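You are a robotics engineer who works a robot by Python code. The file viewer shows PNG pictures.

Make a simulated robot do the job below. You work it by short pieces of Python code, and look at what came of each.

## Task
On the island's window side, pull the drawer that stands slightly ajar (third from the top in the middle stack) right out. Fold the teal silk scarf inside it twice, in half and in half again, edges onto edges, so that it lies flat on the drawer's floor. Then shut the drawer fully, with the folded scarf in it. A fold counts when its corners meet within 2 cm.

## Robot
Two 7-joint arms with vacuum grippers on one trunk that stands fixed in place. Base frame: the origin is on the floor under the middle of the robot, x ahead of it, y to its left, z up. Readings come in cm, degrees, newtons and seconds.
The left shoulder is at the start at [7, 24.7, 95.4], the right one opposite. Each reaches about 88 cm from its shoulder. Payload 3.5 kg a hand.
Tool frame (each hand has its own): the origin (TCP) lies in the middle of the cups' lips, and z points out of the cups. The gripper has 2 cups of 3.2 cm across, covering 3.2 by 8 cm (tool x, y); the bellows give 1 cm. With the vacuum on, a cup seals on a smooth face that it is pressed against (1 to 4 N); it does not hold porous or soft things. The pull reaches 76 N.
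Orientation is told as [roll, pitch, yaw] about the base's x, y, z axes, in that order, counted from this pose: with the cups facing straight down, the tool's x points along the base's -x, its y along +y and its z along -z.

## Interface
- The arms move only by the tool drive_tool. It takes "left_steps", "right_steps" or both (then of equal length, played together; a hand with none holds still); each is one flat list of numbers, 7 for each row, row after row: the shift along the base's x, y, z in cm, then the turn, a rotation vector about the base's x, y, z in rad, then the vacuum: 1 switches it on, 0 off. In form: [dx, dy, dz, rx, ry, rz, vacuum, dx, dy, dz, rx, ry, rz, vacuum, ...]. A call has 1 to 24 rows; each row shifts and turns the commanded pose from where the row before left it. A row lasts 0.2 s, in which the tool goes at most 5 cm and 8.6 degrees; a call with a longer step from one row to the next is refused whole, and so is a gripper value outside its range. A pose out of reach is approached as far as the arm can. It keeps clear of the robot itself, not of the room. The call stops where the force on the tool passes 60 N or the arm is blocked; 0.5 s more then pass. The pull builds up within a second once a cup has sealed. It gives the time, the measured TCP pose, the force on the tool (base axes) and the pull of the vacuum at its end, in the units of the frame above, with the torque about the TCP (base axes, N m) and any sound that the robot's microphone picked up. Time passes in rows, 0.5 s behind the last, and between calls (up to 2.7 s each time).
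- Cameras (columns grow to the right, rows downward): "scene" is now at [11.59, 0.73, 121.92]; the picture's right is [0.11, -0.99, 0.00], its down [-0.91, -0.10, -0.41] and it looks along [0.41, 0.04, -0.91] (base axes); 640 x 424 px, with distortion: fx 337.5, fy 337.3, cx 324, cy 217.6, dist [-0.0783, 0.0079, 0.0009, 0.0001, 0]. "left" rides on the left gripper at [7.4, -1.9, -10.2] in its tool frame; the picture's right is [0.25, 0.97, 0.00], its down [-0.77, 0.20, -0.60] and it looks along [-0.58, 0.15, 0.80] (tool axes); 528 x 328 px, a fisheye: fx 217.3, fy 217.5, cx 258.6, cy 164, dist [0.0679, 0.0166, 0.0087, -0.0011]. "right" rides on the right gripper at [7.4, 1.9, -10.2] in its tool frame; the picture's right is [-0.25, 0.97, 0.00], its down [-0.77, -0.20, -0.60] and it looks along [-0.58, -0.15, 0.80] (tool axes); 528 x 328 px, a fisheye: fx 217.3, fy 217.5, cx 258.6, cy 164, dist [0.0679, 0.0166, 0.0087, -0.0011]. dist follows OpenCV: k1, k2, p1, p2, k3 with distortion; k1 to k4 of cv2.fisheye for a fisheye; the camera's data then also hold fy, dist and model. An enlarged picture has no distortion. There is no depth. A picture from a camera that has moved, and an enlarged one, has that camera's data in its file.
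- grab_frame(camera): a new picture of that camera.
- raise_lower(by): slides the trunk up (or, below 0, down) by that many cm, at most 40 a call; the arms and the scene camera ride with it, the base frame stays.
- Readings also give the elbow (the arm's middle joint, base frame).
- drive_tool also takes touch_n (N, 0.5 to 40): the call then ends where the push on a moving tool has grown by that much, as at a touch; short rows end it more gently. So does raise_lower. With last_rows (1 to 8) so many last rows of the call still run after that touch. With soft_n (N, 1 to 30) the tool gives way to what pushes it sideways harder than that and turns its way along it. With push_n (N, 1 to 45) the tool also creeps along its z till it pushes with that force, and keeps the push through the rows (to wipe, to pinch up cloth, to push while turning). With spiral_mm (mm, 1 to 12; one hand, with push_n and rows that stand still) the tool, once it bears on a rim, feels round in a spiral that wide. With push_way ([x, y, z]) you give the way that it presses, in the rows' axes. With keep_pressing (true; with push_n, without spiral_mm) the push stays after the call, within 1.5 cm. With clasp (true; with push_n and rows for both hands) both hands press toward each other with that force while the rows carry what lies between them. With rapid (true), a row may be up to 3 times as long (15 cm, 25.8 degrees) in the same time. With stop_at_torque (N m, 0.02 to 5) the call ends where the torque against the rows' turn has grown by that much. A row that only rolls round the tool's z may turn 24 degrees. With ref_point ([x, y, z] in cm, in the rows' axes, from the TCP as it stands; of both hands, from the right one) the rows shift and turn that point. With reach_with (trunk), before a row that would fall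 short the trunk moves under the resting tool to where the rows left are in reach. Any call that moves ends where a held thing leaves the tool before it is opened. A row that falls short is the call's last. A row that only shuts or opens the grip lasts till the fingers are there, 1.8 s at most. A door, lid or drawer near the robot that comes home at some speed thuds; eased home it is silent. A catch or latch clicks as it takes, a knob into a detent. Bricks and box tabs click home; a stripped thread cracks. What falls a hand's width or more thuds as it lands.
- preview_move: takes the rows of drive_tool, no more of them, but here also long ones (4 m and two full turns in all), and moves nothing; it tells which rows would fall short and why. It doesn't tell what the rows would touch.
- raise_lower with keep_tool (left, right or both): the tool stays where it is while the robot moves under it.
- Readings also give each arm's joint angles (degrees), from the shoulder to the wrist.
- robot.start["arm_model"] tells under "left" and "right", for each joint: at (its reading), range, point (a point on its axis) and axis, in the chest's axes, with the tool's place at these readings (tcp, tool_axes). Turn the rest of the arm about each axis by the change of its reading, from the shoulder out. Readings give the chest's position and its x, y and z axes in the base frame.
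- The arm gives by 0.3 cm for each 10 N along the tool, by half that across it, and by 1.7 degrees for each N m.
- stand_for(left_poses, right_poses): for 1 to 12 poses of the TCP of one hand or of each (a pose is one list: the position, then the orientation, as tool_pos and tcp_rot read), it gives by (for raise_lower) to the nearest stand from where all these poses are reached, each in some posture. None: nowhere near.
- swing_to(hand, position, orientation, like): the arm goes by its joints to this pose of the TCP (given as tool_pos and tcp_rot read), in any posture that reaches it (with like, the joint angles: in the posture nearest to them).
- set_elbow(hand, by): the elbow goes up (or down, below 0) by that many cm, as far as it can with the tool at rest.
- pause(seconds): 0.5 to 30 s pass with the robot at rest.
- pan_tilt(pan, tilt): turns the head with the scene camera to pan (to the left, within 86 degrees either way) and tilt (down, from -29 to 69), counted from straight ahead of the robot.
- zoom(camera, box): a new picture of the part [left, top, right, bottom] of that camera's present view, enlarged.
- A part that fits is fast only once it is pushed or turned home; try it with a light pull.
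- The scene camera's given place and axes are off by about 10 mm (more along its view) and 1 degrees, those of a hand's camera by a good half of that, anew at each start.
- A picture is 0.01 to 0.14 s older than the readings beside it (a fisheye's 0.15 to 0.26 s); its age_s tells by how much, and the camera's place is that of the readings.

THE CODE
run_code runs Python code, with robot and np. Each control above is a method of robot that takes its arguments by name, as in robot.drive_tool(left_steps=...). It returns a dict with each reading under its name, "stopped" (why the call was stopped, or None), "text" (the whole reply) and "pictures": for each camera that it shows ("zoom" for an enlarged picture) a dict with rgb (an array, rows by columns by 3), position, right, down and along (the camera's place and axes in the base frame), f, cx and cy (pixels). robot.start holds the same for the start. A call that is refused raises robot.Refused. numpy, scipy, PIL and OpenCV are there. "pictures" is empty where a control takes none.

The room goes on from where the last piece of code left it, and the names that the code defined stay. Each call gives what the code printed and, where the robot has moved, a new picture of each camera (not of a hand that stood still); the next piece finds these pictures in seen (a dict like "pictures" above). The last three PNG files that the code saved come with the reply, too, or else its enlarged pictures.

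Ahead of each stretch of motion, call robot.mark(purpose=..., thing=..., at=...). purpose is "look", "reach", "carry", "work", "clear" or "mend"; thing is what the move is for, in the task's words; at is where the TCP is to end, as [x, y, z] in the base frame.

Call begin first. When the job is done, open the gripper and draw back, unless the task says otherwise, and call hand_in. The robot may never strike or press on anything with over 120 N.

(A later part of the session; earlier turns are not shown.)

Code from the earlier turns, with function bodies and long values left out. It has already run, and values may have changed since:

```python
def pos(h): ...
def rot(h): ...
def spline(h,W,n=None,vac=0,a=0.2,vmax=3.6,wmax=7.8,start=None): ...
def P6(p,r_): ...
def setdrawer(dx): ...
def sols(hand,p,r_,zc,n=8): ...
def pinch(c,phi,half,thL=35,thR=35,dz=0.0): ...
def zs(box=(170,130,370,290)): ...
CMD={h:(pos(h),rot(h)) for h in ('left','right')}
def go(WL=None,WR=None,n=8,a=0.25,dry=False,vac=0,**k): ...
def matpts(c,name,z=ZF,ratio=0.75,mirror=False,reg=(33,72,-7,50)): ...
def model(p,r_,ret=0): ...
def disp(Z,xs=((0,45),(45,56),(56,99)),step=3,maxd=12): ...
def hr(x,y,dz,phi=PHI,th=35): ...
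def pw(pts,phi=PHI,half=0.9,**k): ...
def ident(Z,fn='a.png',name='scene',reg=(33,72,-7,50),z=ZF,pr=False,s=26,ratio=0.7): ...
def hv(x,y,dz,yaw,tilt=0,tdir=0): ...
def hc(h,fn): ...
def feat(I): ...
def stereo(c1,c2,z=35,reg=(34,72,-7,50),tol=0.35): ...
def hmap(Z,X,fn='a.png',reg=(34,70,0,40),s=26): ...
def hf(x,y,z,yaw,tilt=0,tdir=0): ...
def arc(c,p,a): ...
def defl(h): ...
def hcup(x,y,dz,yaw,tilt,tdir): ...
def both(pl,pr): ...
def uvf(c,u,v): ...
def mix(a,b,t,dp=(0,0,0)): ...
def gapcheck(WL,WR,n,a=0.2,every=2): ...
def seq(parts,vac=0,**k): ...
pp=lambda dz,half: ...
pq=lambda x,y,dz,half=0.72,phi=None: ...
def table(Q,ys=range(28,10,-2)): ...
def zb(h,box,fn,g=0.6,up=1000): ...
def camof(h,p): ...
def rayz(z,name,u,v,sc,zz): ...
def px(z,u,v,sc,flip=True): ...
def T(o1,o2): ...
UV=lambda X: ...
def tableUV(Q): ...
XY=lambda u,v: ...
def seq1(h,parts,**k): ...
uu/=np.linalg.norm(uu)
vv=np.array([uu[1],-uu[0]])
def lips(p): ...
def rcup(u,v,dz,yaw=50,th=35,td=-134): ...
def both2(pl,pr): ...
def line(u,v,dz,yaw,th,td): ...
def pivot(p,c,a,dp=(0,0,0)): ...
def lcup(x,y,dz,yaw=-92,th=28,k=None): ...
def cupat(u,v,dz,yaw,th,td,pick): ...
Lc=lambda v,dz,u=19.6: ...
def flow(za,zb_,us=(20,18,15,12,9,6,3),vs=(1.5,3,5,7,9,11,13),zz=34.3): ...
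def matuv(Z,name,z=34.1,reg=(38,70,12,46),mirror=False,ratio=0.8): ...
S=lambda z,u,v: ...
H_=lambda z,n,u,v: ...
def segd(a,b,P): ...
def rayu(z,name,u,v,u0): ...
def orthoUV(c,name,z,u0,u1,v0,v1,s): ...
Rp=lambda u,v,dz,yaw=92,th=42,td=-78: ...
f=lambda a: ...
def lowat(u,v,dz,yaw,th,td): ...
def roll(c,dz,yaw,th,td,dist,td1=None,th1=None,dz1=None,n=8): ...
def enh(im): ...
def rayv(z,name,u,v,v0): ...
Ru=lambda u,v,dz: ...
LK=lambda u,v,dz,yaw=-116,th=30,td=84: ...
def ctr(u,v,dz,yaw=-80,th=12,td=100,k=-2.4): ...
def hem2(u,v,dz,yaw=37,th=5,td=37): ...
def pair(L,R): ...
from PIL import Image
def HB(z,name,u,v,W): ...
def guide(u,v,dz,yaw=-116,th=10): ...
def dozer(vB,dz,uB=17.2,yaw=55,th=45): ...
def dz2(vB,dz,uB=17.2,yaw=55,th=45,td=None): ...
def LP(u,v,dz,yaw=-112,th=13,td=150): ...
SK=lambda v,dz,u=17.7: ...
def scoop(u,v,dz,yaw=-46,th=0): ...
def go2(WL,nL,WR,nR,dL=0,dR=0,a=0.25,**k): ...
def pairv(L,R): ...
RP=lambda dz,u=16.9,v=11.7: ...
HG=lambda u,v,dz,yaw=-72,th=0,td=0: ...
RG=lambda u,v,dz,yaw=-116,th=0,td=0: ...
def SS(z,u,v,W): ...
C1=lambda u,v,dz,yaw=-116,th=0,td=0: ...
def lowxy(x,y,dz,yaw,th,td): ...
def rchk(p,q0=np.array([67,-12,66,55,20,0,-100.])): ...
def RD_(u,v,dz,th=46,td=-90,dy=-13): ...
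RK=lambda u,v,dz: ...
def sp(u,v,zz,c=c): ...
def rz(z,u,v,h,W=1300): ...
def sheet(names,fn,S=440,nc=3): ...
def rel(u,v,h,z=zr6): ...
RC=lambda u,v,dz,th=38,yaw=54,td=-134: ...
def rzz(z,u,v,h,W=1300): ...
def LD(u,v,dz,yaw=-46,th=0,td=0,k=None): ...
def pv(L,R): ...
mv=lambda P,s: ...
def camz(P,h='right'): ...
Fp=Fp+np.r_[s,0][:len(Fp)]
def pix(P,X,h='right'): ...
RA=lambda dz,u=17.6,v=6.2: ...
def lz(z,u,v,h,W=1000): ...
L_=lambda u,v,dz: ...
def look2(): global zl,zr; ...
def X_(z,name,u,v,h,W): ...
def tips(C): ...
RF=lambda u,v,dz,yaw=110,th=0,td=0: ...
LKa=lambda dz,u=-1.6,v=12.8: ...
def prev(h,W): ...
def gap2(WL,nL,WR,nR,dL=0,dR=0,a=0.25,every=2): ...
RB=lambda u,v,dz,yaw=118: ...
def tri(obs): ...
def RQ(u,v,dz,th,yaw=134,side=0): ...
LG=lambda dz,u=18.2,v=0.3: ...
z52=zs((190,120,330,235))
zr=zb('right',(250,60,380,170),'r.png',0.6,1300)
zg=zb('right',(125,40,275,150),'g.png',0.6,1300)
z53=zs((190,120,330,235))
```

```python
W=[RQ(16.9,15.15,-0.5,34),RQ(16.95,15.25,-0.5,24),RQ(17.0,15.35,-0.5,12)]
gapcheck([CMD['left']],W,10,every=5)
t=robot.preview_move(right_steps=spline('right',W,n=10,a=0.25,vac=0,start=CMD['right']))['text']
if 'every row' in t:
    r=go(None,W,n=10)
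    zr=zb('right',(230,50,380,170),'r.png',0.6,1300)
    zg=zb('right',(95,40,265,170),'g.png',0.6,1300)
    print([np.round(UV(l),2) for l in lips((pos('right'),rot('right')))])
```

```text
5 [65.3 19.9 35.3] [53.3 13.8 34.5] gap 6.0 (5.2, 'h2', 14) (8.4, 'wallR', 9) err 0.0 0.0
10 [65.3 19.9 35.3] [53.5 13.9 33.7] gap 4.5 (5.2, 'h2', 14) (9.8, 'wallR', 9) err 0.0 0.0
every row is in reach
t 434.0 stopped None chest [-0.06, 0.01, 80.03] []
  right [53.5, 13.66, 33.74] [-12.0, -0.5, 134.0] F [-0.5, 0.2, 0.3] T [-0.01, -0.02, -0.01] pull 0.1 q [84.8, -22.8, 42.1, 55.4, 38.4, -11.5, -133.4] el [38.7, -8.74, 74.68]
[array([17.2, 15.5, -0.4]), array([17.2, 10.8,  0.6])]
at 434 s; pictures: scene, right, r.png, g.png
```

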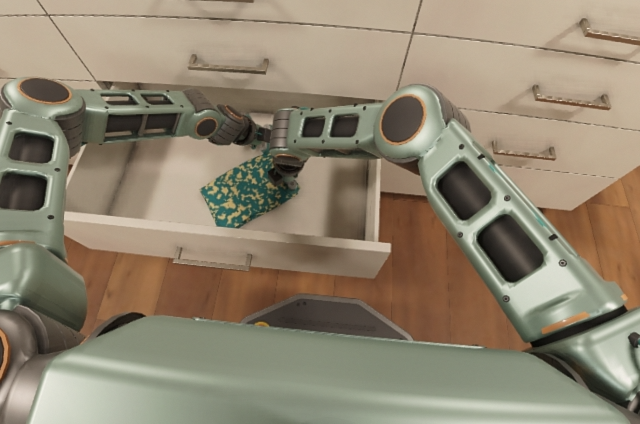

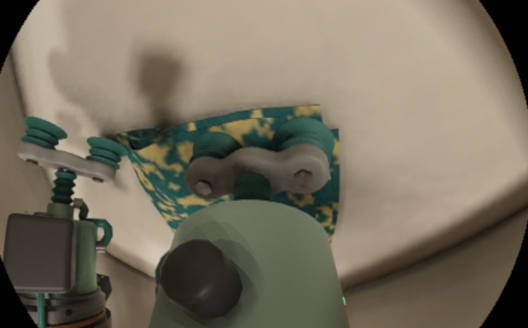

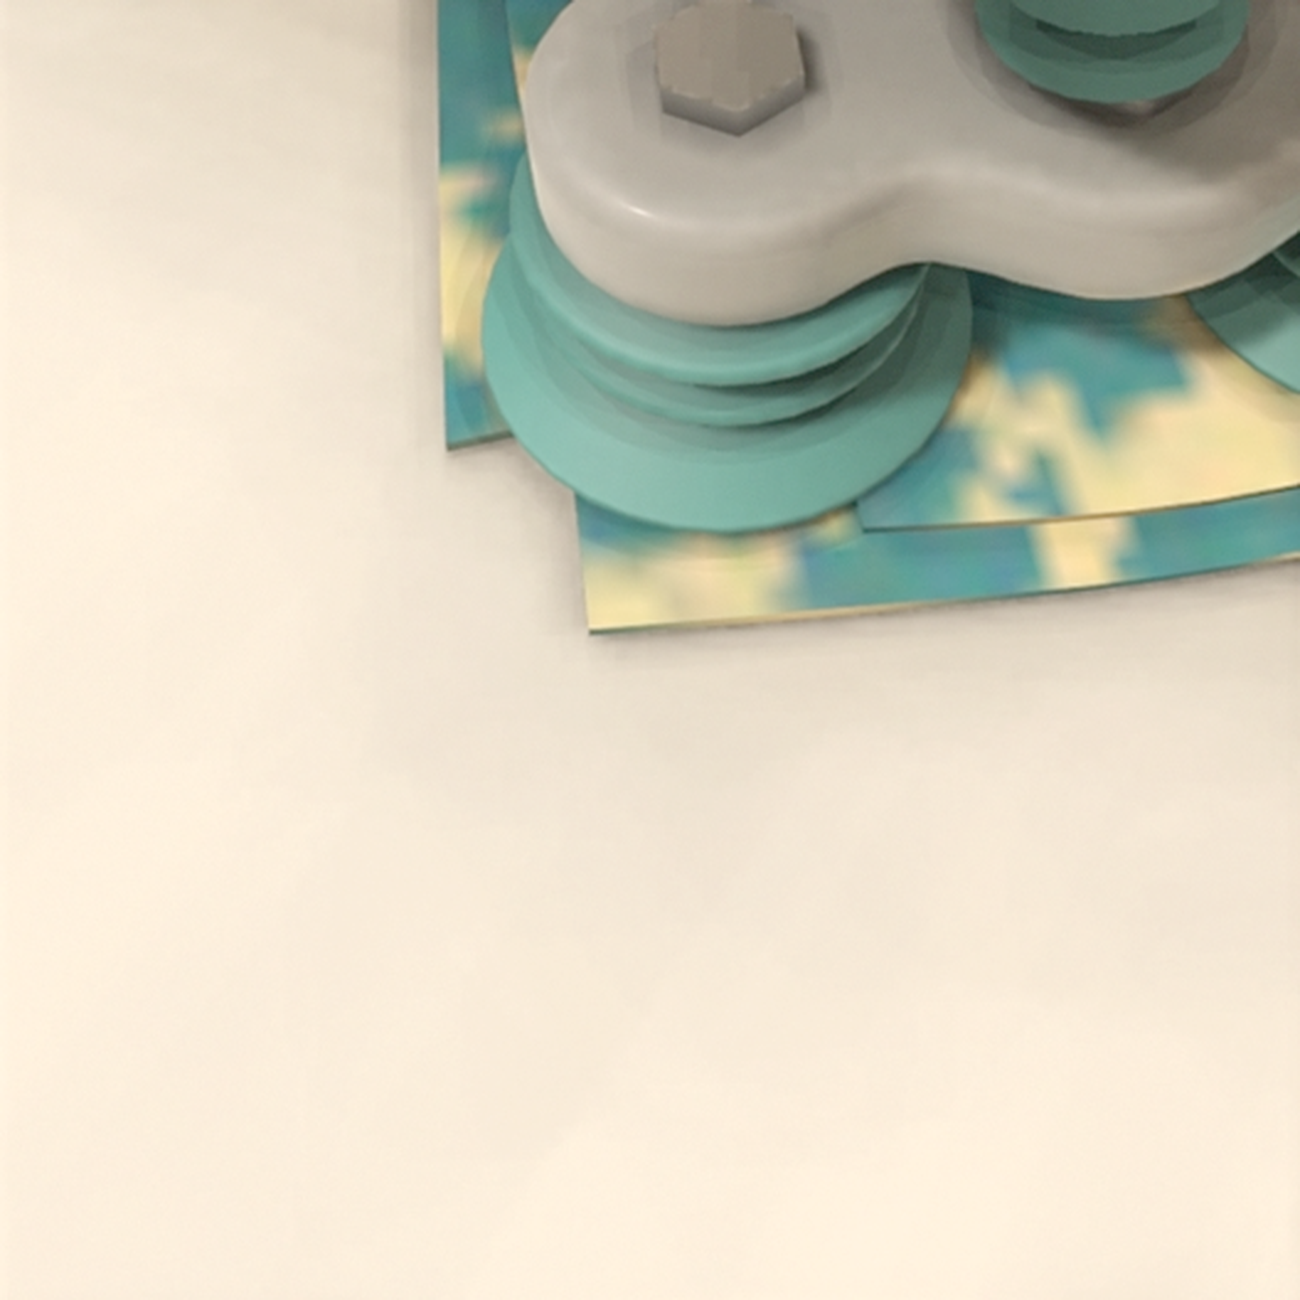

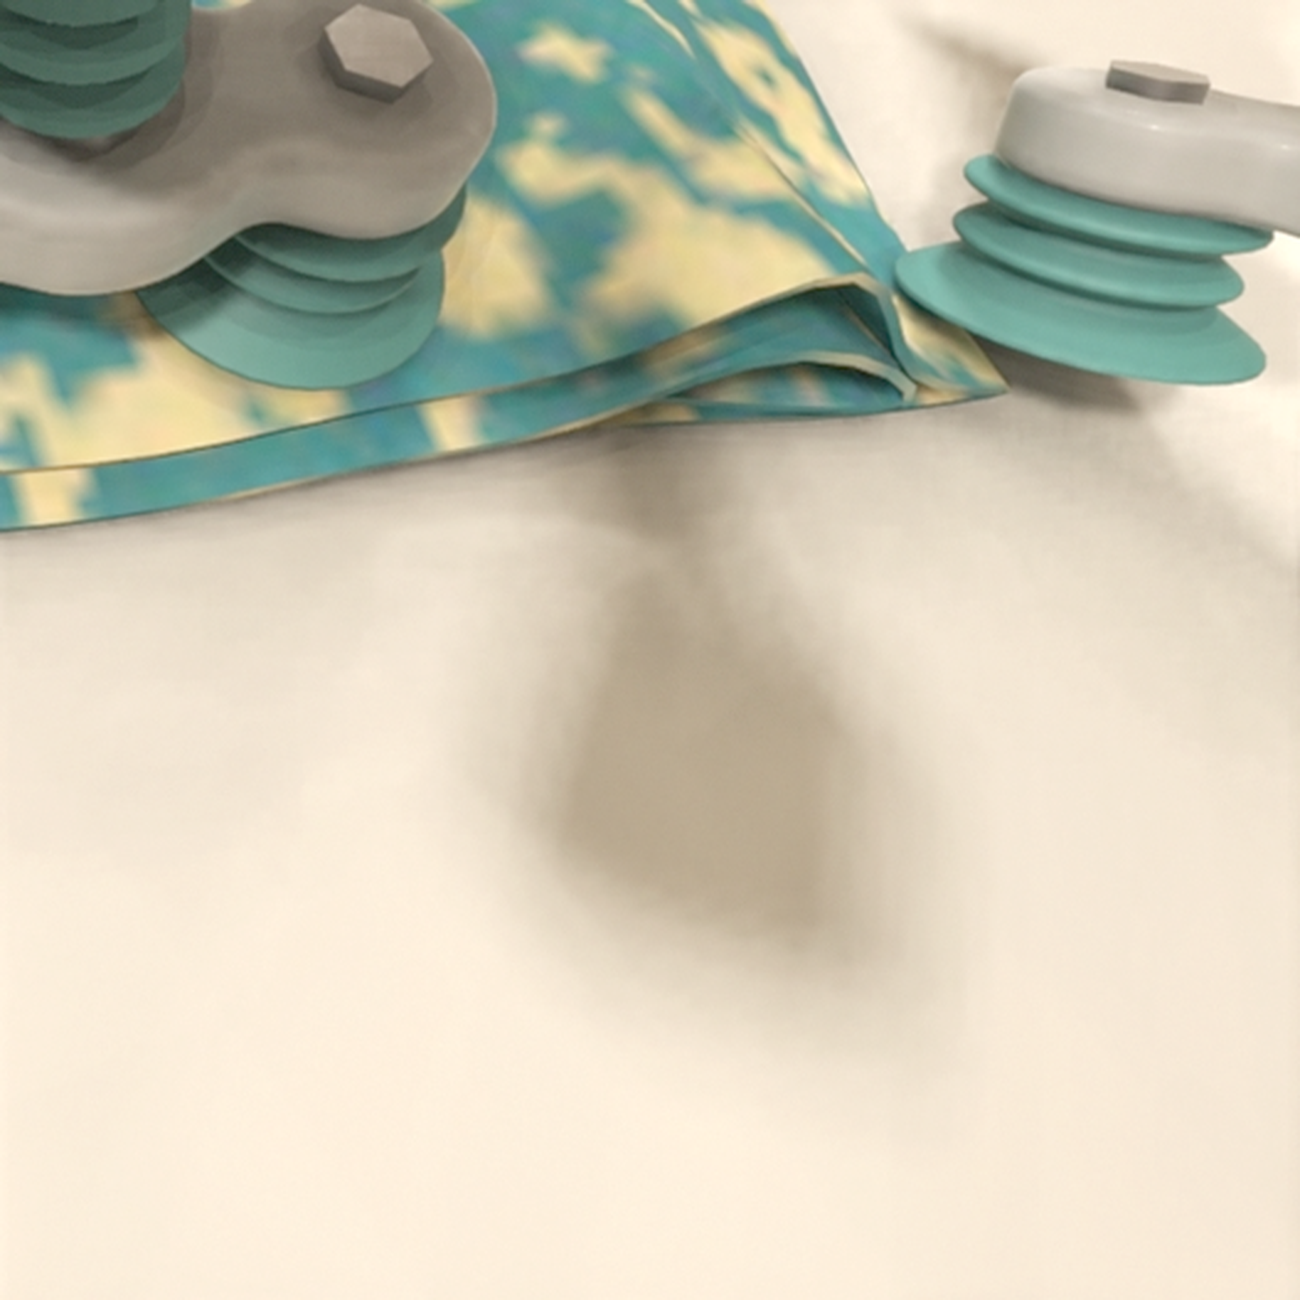

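```python
tips({'TR':X_(zr,'right',863,530,0.55,1300),'BR':X_(zr,'right',590,632,0.3,1300),'BL':X_(zr,'right',447,449,0.15,1300)})
print('G',rzz(zg,1006,393,0.2),"G'",rzz(zg,912,392,0.25))
print('TL edge',[rzz(zg,x,y,0.1) for x,y in ((620,425),(800,418),(900,408))],'BL edge',[rzz(zg,x,y,0.2) for x,y in ((670,400),(800,405))])
print(np.round([(zr['position'][:2]-Fp[:2])@uu,(zr['position'][:2]-Fp[:2])@vv,zr['position'][2]-33.3],1))
zg2=zb('right',(110,105,180,165),'g.png',0.55,1300)
zl=zb('left',(100,100,230,230),'l.png',0.6,1200)
z54=zs((190,120,330,235)); Image.fromarray(z54['rgb']).resize((1200,int(1200*z54['rgb'].shape[0]/z54['rgb'].shape[1]))).save('s.png')
```

```text
TR [18.92 13.78  0.55]  BR [19.21 15.45  0.3 ]  BL [17.76 16.24  0.15]  
{'TR-BR': 1.71, 'TR-BL': 2.75, 'BR-BL': 1.66}
G [19.55, 1.79] G' [19.4, 3.04]
TL edge [[19.21, 6.52], [19.42, 4.43], [19.49, 3.14]] BL edge [[19.07, 5.9], [19.33, 4.44]]
[24.7 15.7 10. ]
at 434 s; pictures: g.png, l.png, s.png
```

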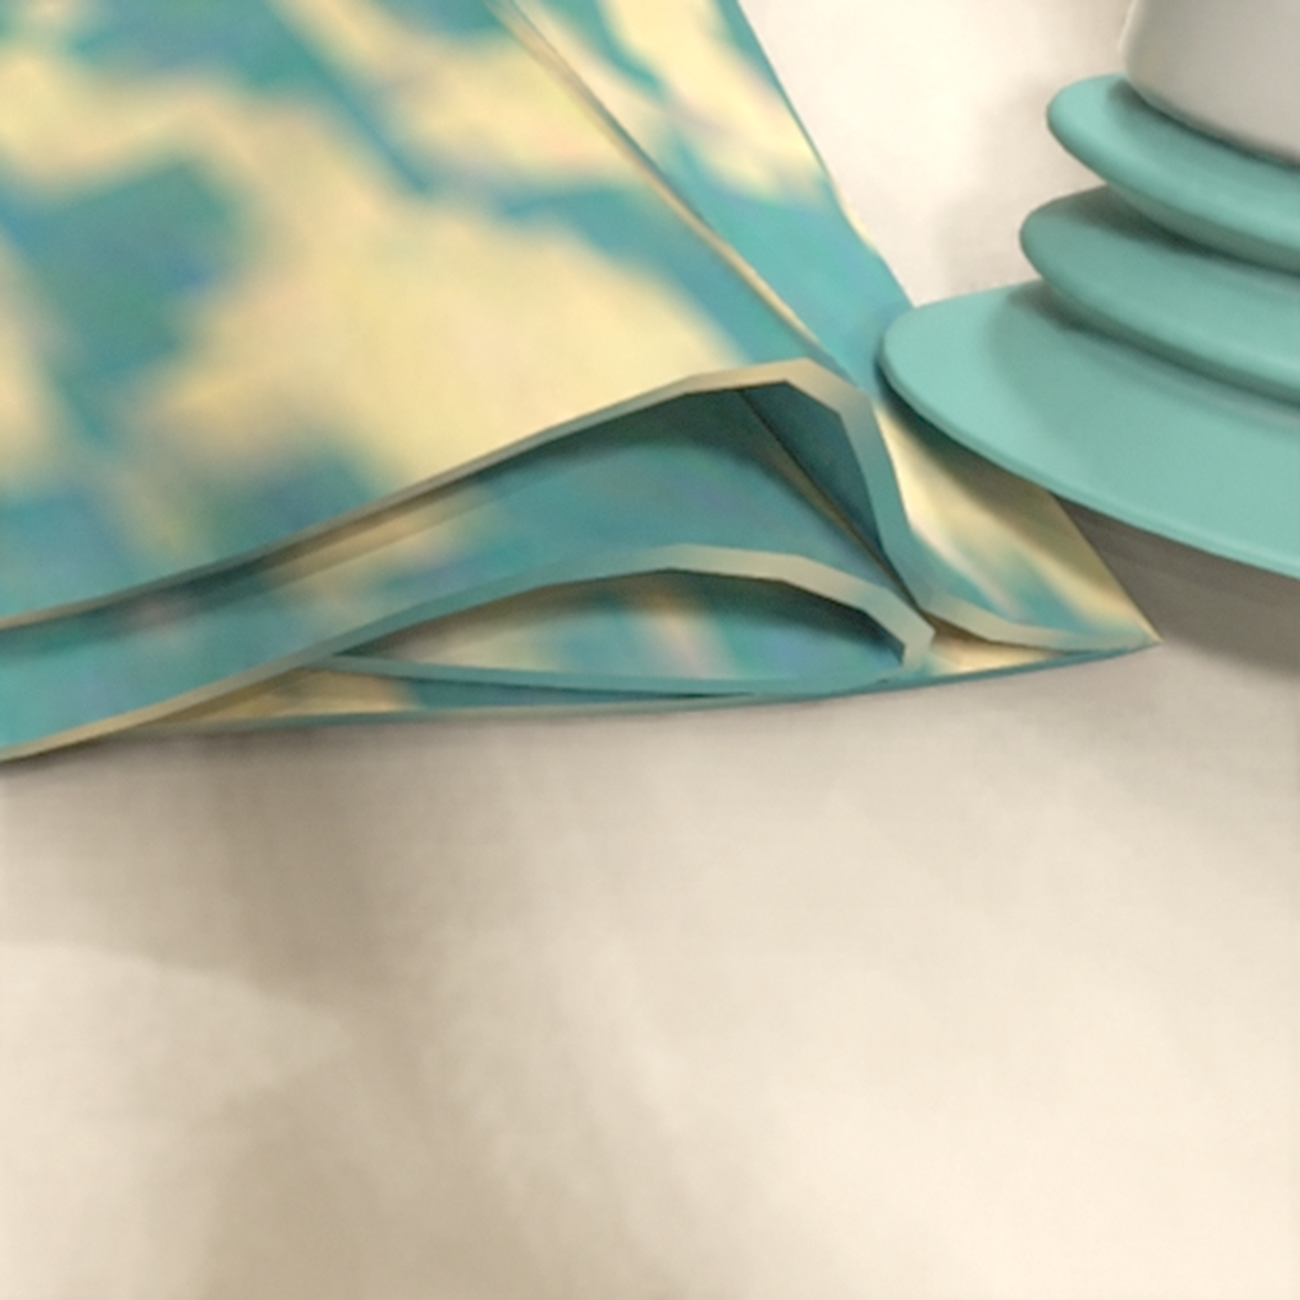

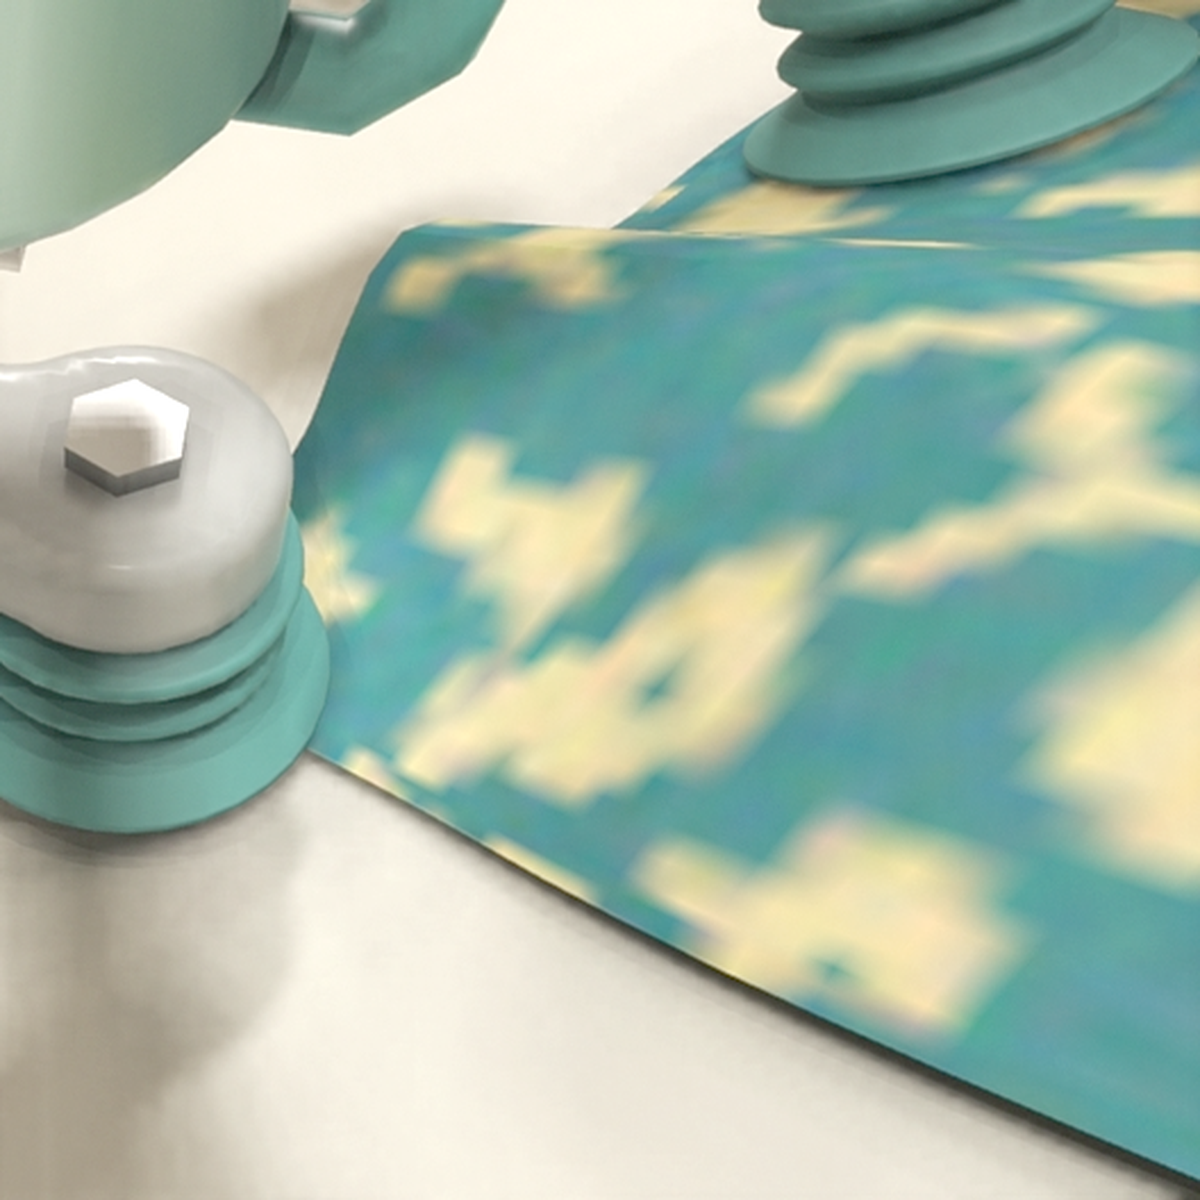

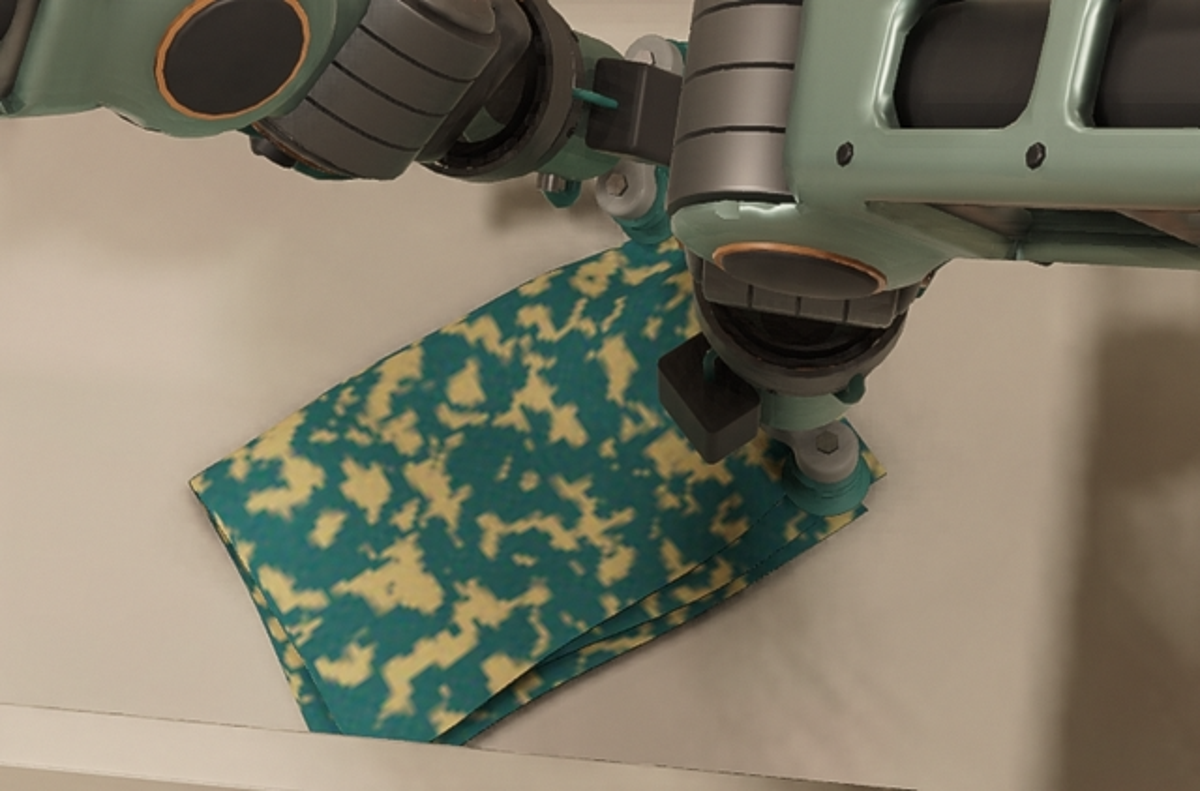

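```python
gapcheck([LG(-0.3,18.0,0.8)],[CMD['right']],4,every=4)
r=go([LG(-0.3,18.0,0.8)],None,n=4)
zg=zb('right',(110,95,190,170),'g.png',0.55,1300)
zr=zb('right',(170,70,350,160),'r.png',0.6,1300)
```

```text
4 [65.  19.6 35.3] [53.5 13.9 33.7] gap 4.0 (5.5, 'h2', 14) (9.8, 'wallR', 9) err 0.0 0.0
every row is in reach
t 435.1 stopped None chest [-0.07, 0.01, 80.03] []
  left [64.82, 19.46, 35.11] [32.1, -14.1, -104.1] F [1.6, -0.4, 0.5] T [0.02, 0.01, -0.03] pull 0.0 q [80.3, 33.2, 57.6, 79.0, 17.4, 8.1, -145.2] el [37.52, 42.13, 73.14]
at 435 s; pictures: scene, left, g.png, r.png
```

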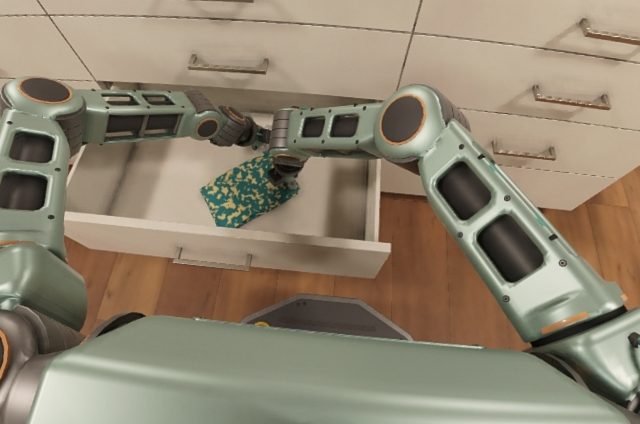

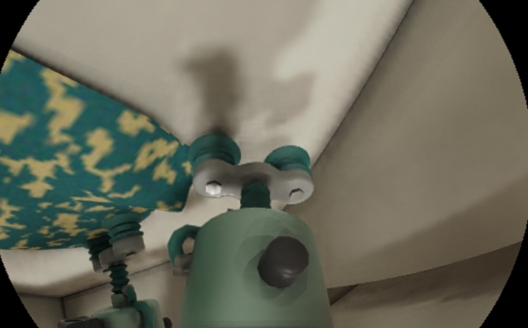

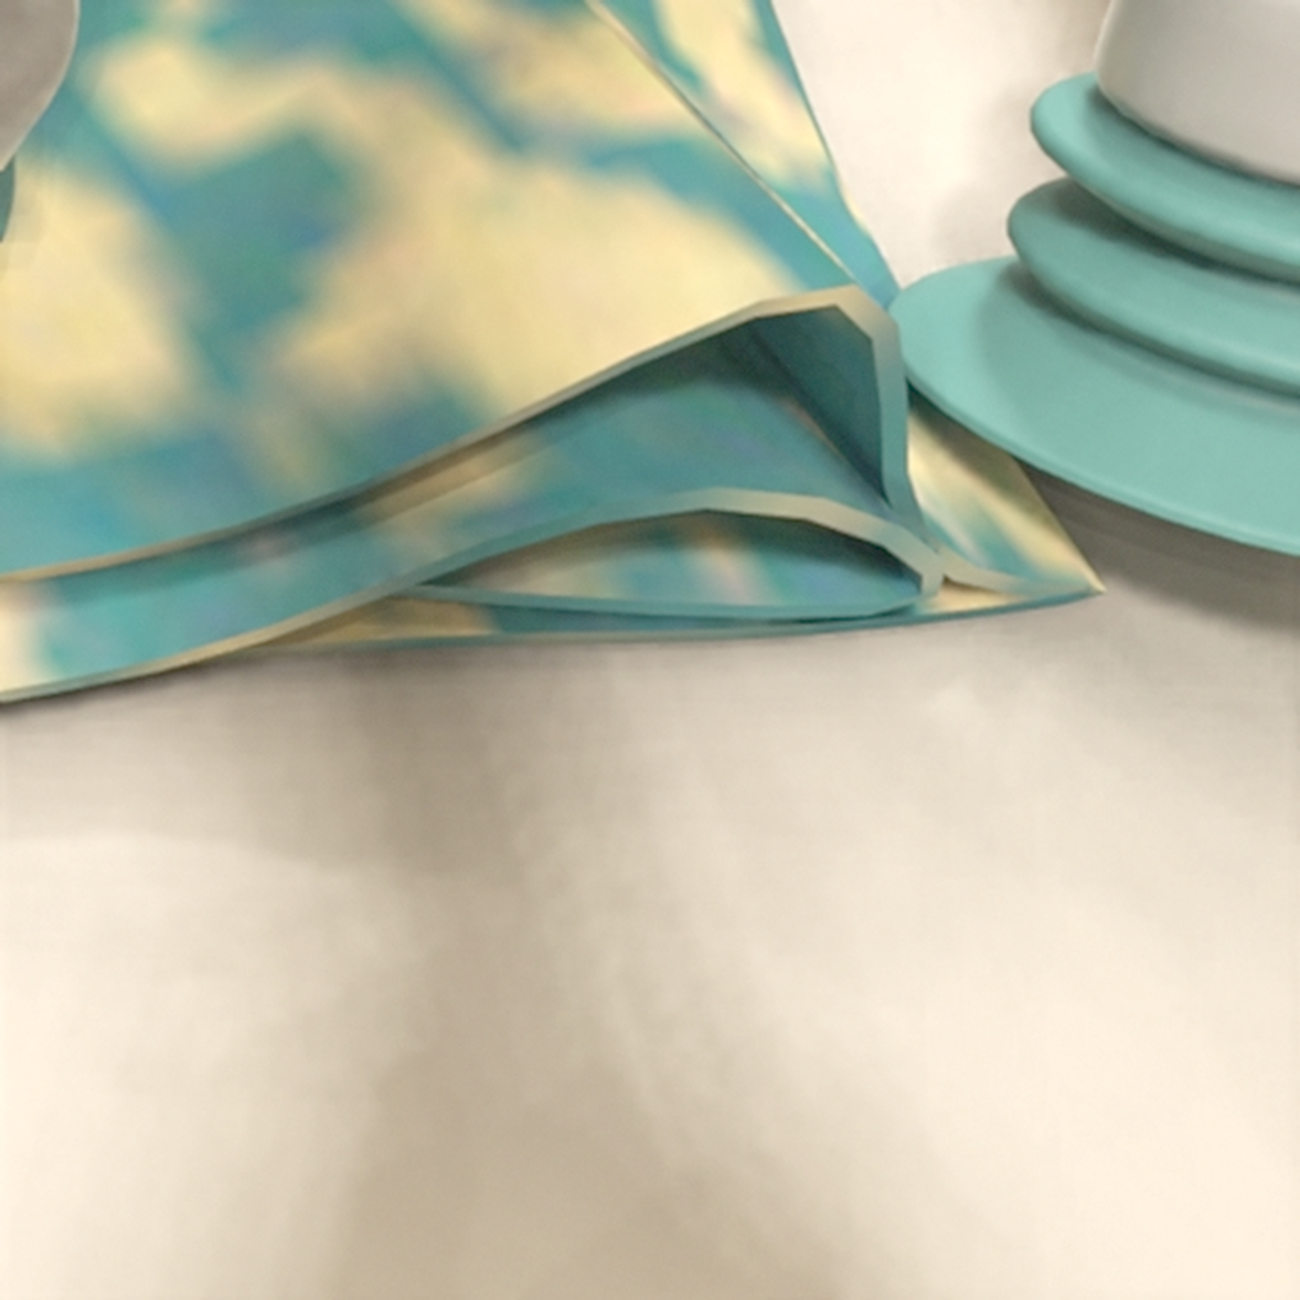

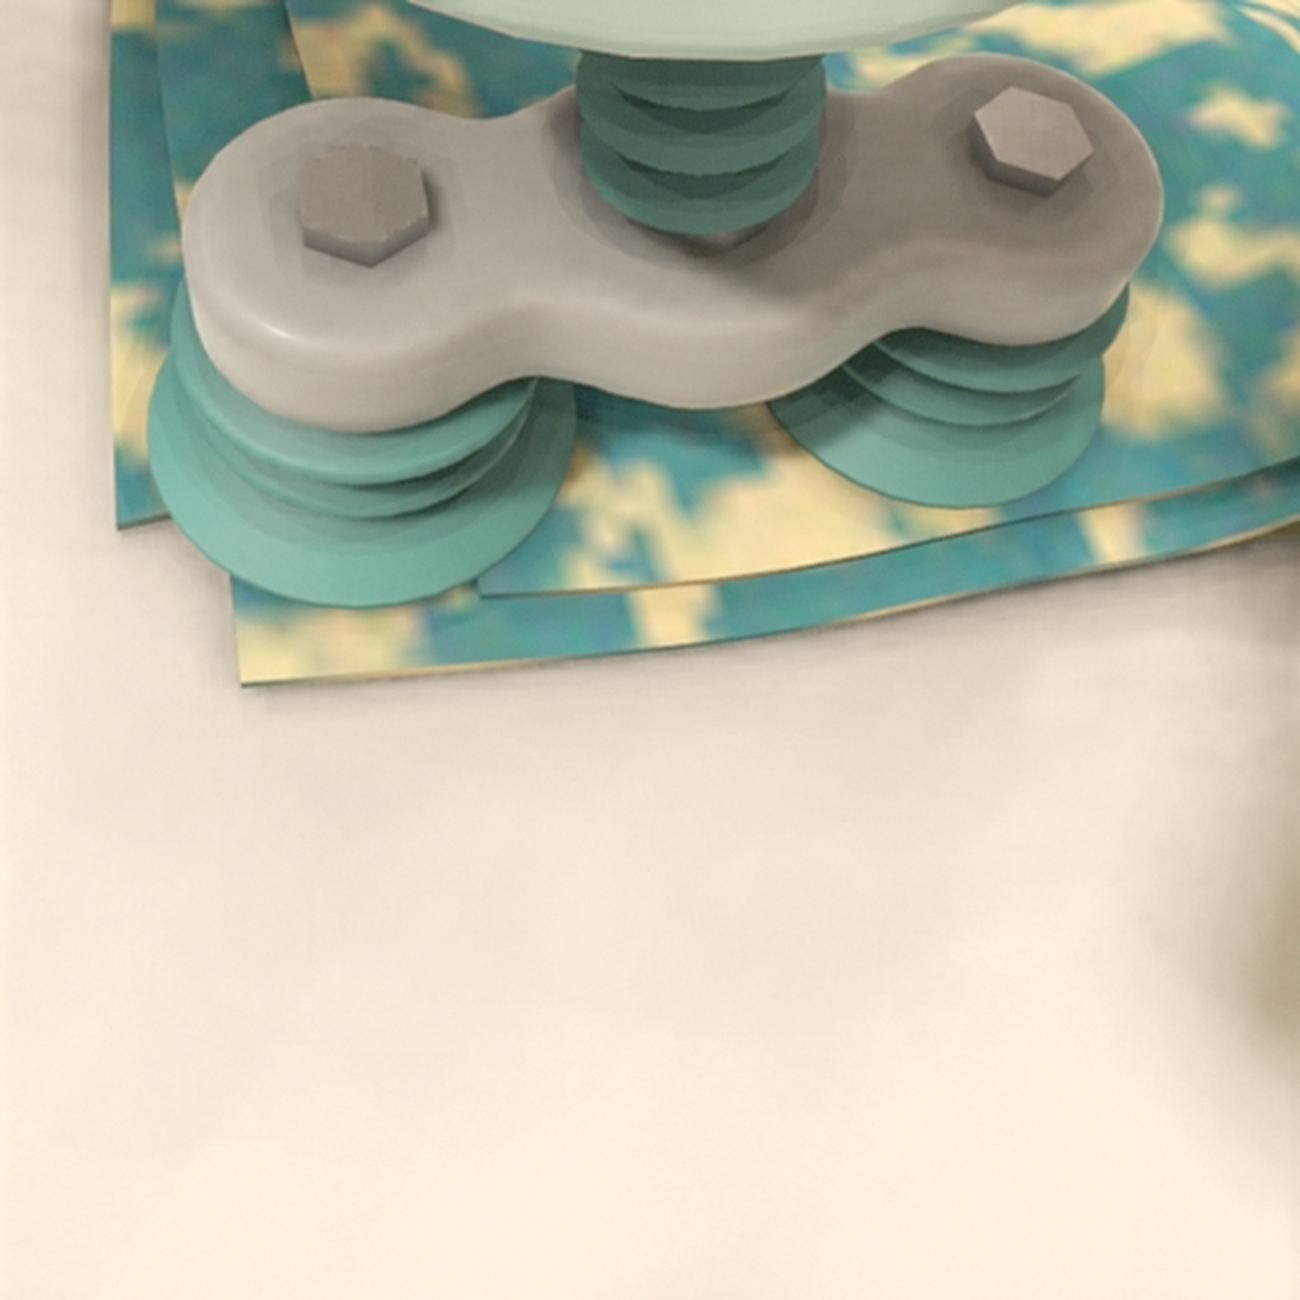

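```python
W=[RQ(17.0,15.45,0.5,13),RQ(17.0,15.0,1.7,22),RQ(17.0,14.0,2.1,32)]
gapcheck([CMD['left']],W,8,every=4)
robot.mark(purpose='clear',thing='teal silk scarf',at=list(W[-1][0]))
r=go(None,W,n=8)
zr=zb('right',(260,60,400,170),'r.png',0.6,1300)
zg=zb('right',(140,55,260,145),'g.png',0.55,1300)
```

```text
4 [65.  19.6 35.3] [53.6 13.9 36.5] gap 4.1 (5.5, 'h2', 14) (8.8, 'wallR', 9) err 0.0 0.0
8 [65.  19.6 35.3] [54.1 14.4 37.6] gap 3.2 (5.5, 'h2', 14) (8.1, 'front', 17) err 0.0 0.0
every row is in reach
t 437.0 stopped None chest [0.01, 0.03, 80.63] []
  right [54.28, 14.26, 37.59] [-32.0, -0.5, 133.9] F [0.4, 0.0, -0.7] T [-0.02, -0.03, -0.01] pull 0.0 q [88.6, -12.6, 46.2, 76.0, 25.4, 15.5, -132.7] el [40.97, -14.72, 77.46]
at 437 s; pictures: scene, right, r.png, g.png
```

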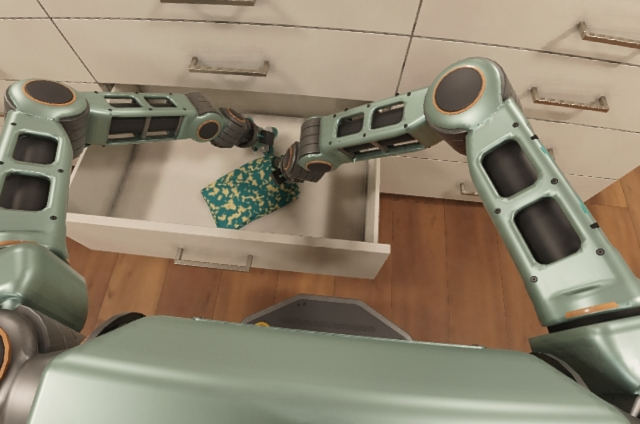

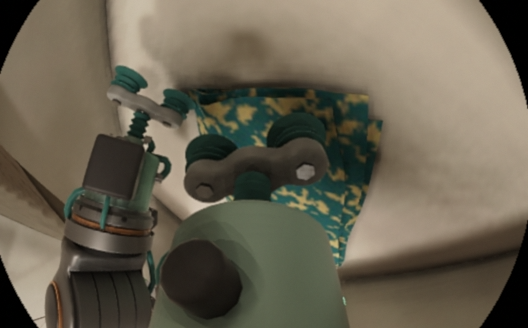

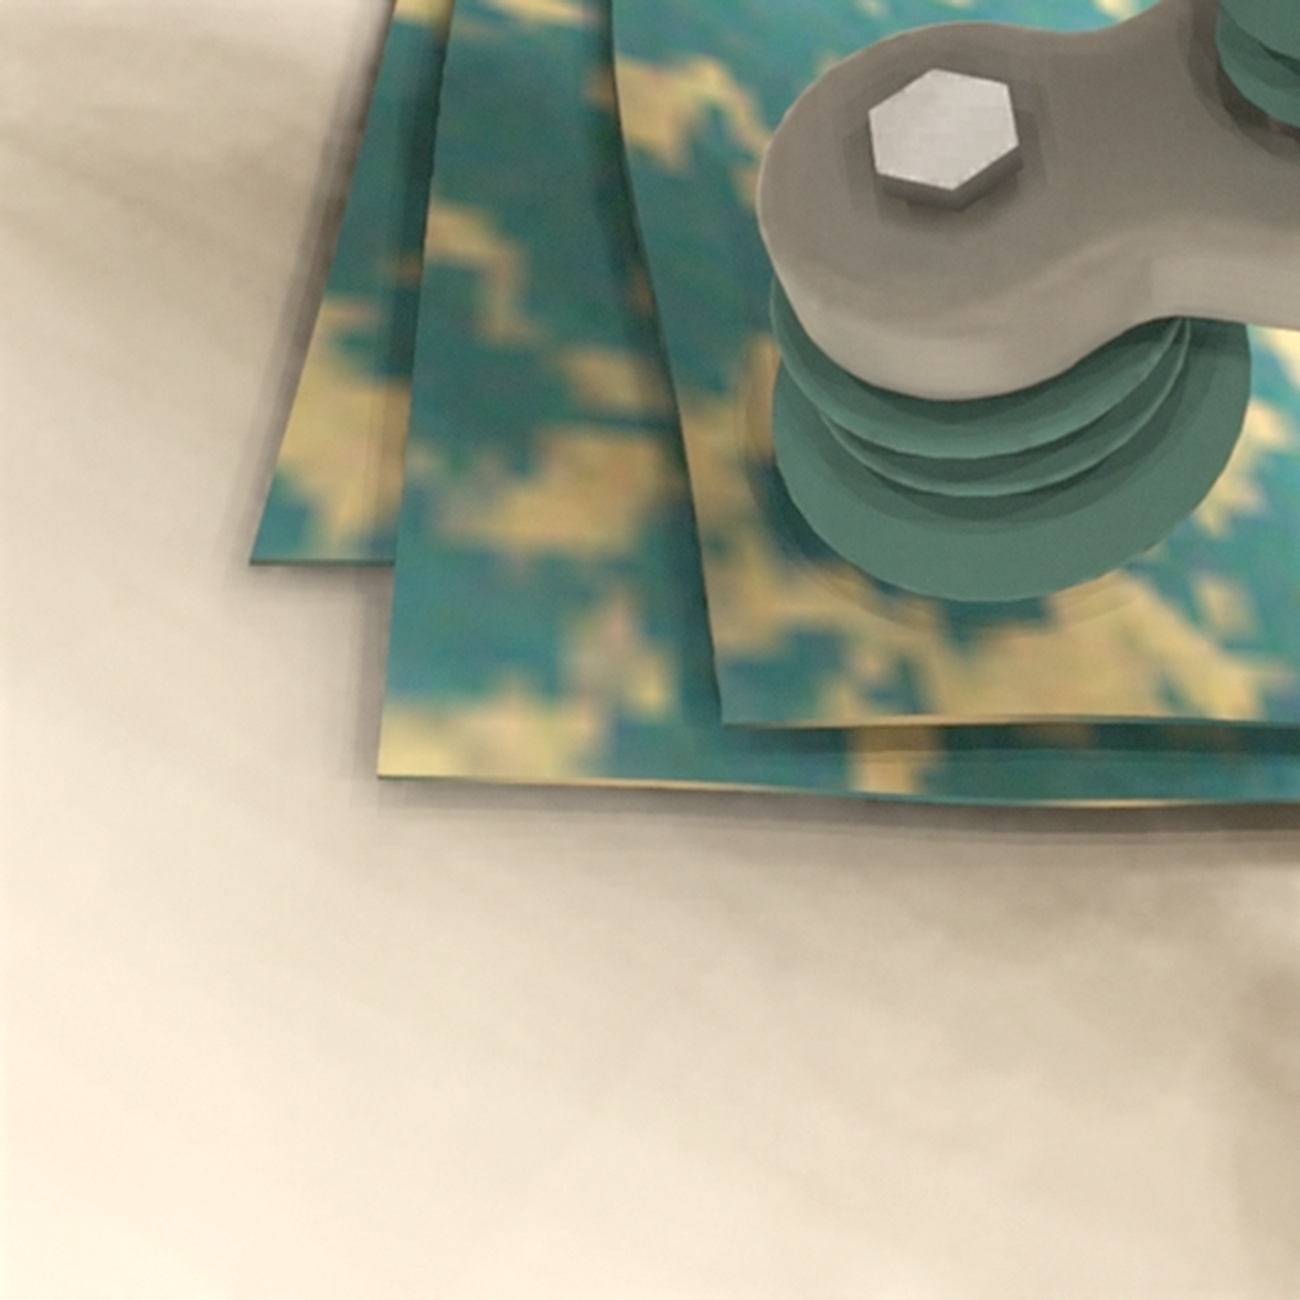

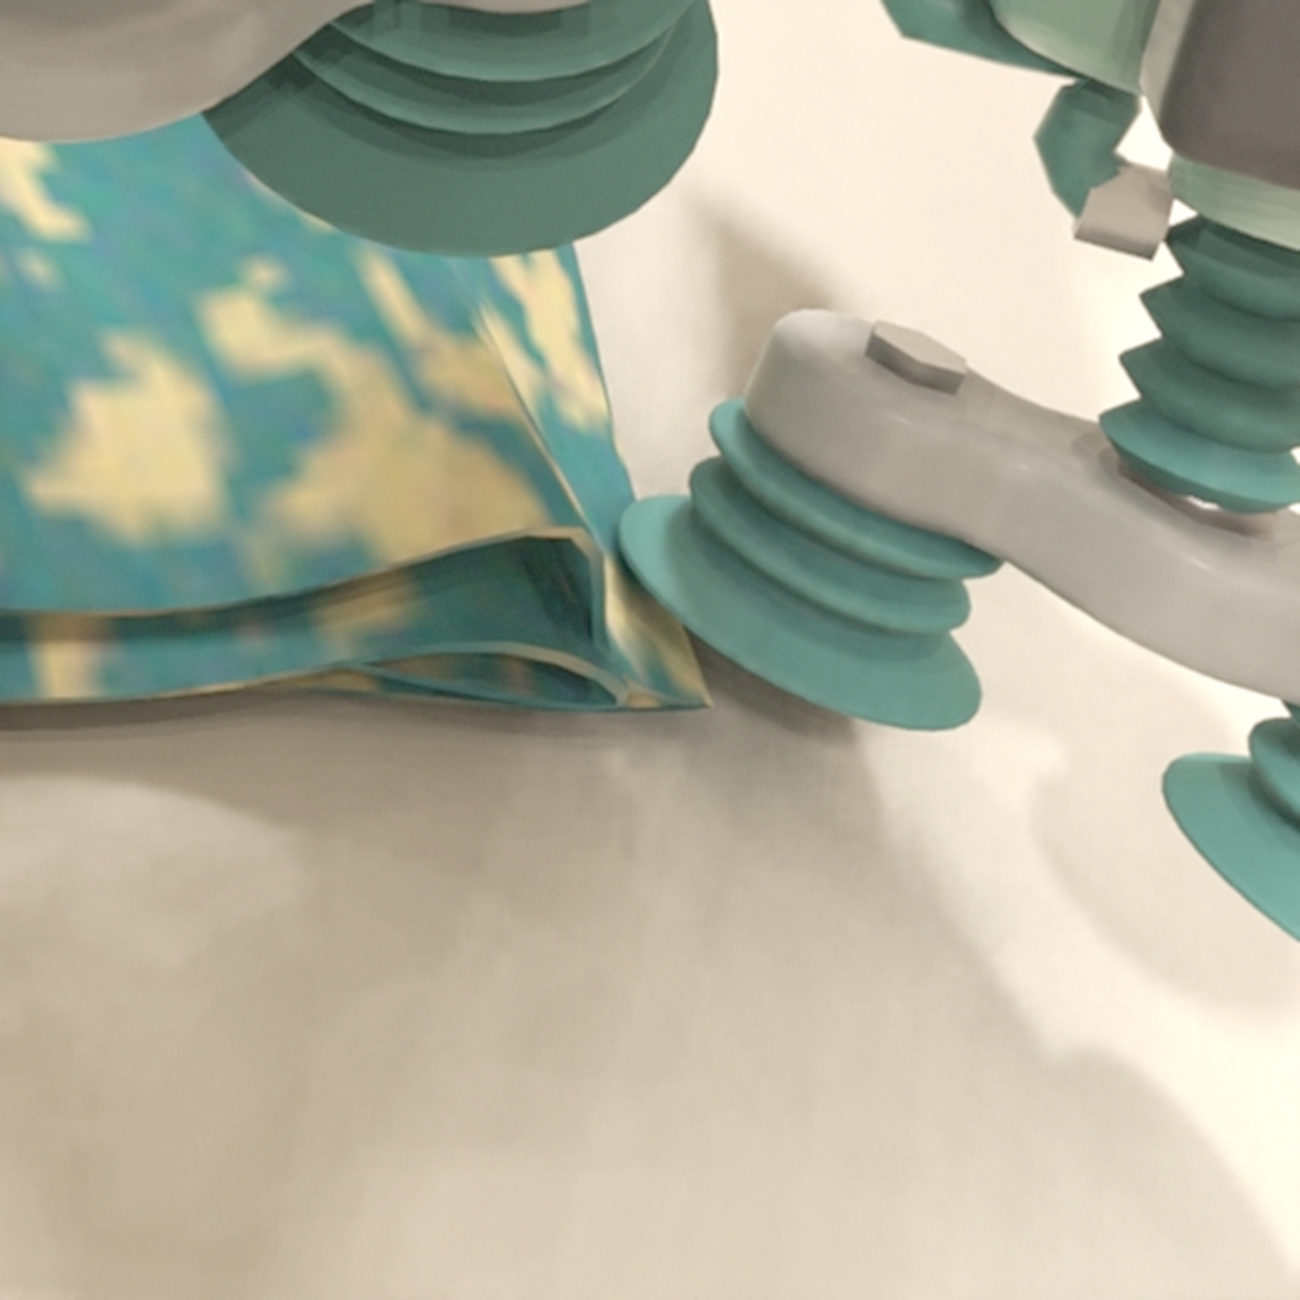

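```python
tips({'TR':X_(zr,'right',722,724,0.65,1300),'BR':X_(zr,'right',378,776,0.35,1300),'BL':X_(zr,'right',250,563,0.15,1300)})
print('G',rzz(zg,710,706,0.2),"G'",rzz(zg,625,697,0.25))
print(np.round([(zr['position'][:2]-Fp[:2])@uu,(zr['position'][:2]-Fp[:2])@vv,zr['position'][2]-33.3],1))
zl=zb('left',(100,100,230,230),'l.png',0.6,1200)
z55=zs((190,120,330,235)); Image.fromarray(z55['rgb']).resize((1200,int(1200*z55['rgb'].shape[0]/z55['rgb'].shape[1]))).save('s.png')
print([np.round(UV(l),2) for l in lips((pos('left'),rot('left')))])
```

```text
TR [18.36 14.04  0.65]  BR [18.51 16.09  0.35]  BL [16.93 16.93  0.15]  
{'TR-BR': 2.08, 'TR-BL': 3.26, 'BR-BL': 1.8}
G [19.35, 1.65] G' [19.23, 2.77]
[24.6 17.8 12. ]
[array([21.1, -1.7,  2.1]), array([18. ,  0.9, -0.3])]
at 437 s; pictures: l.png, s.png
```

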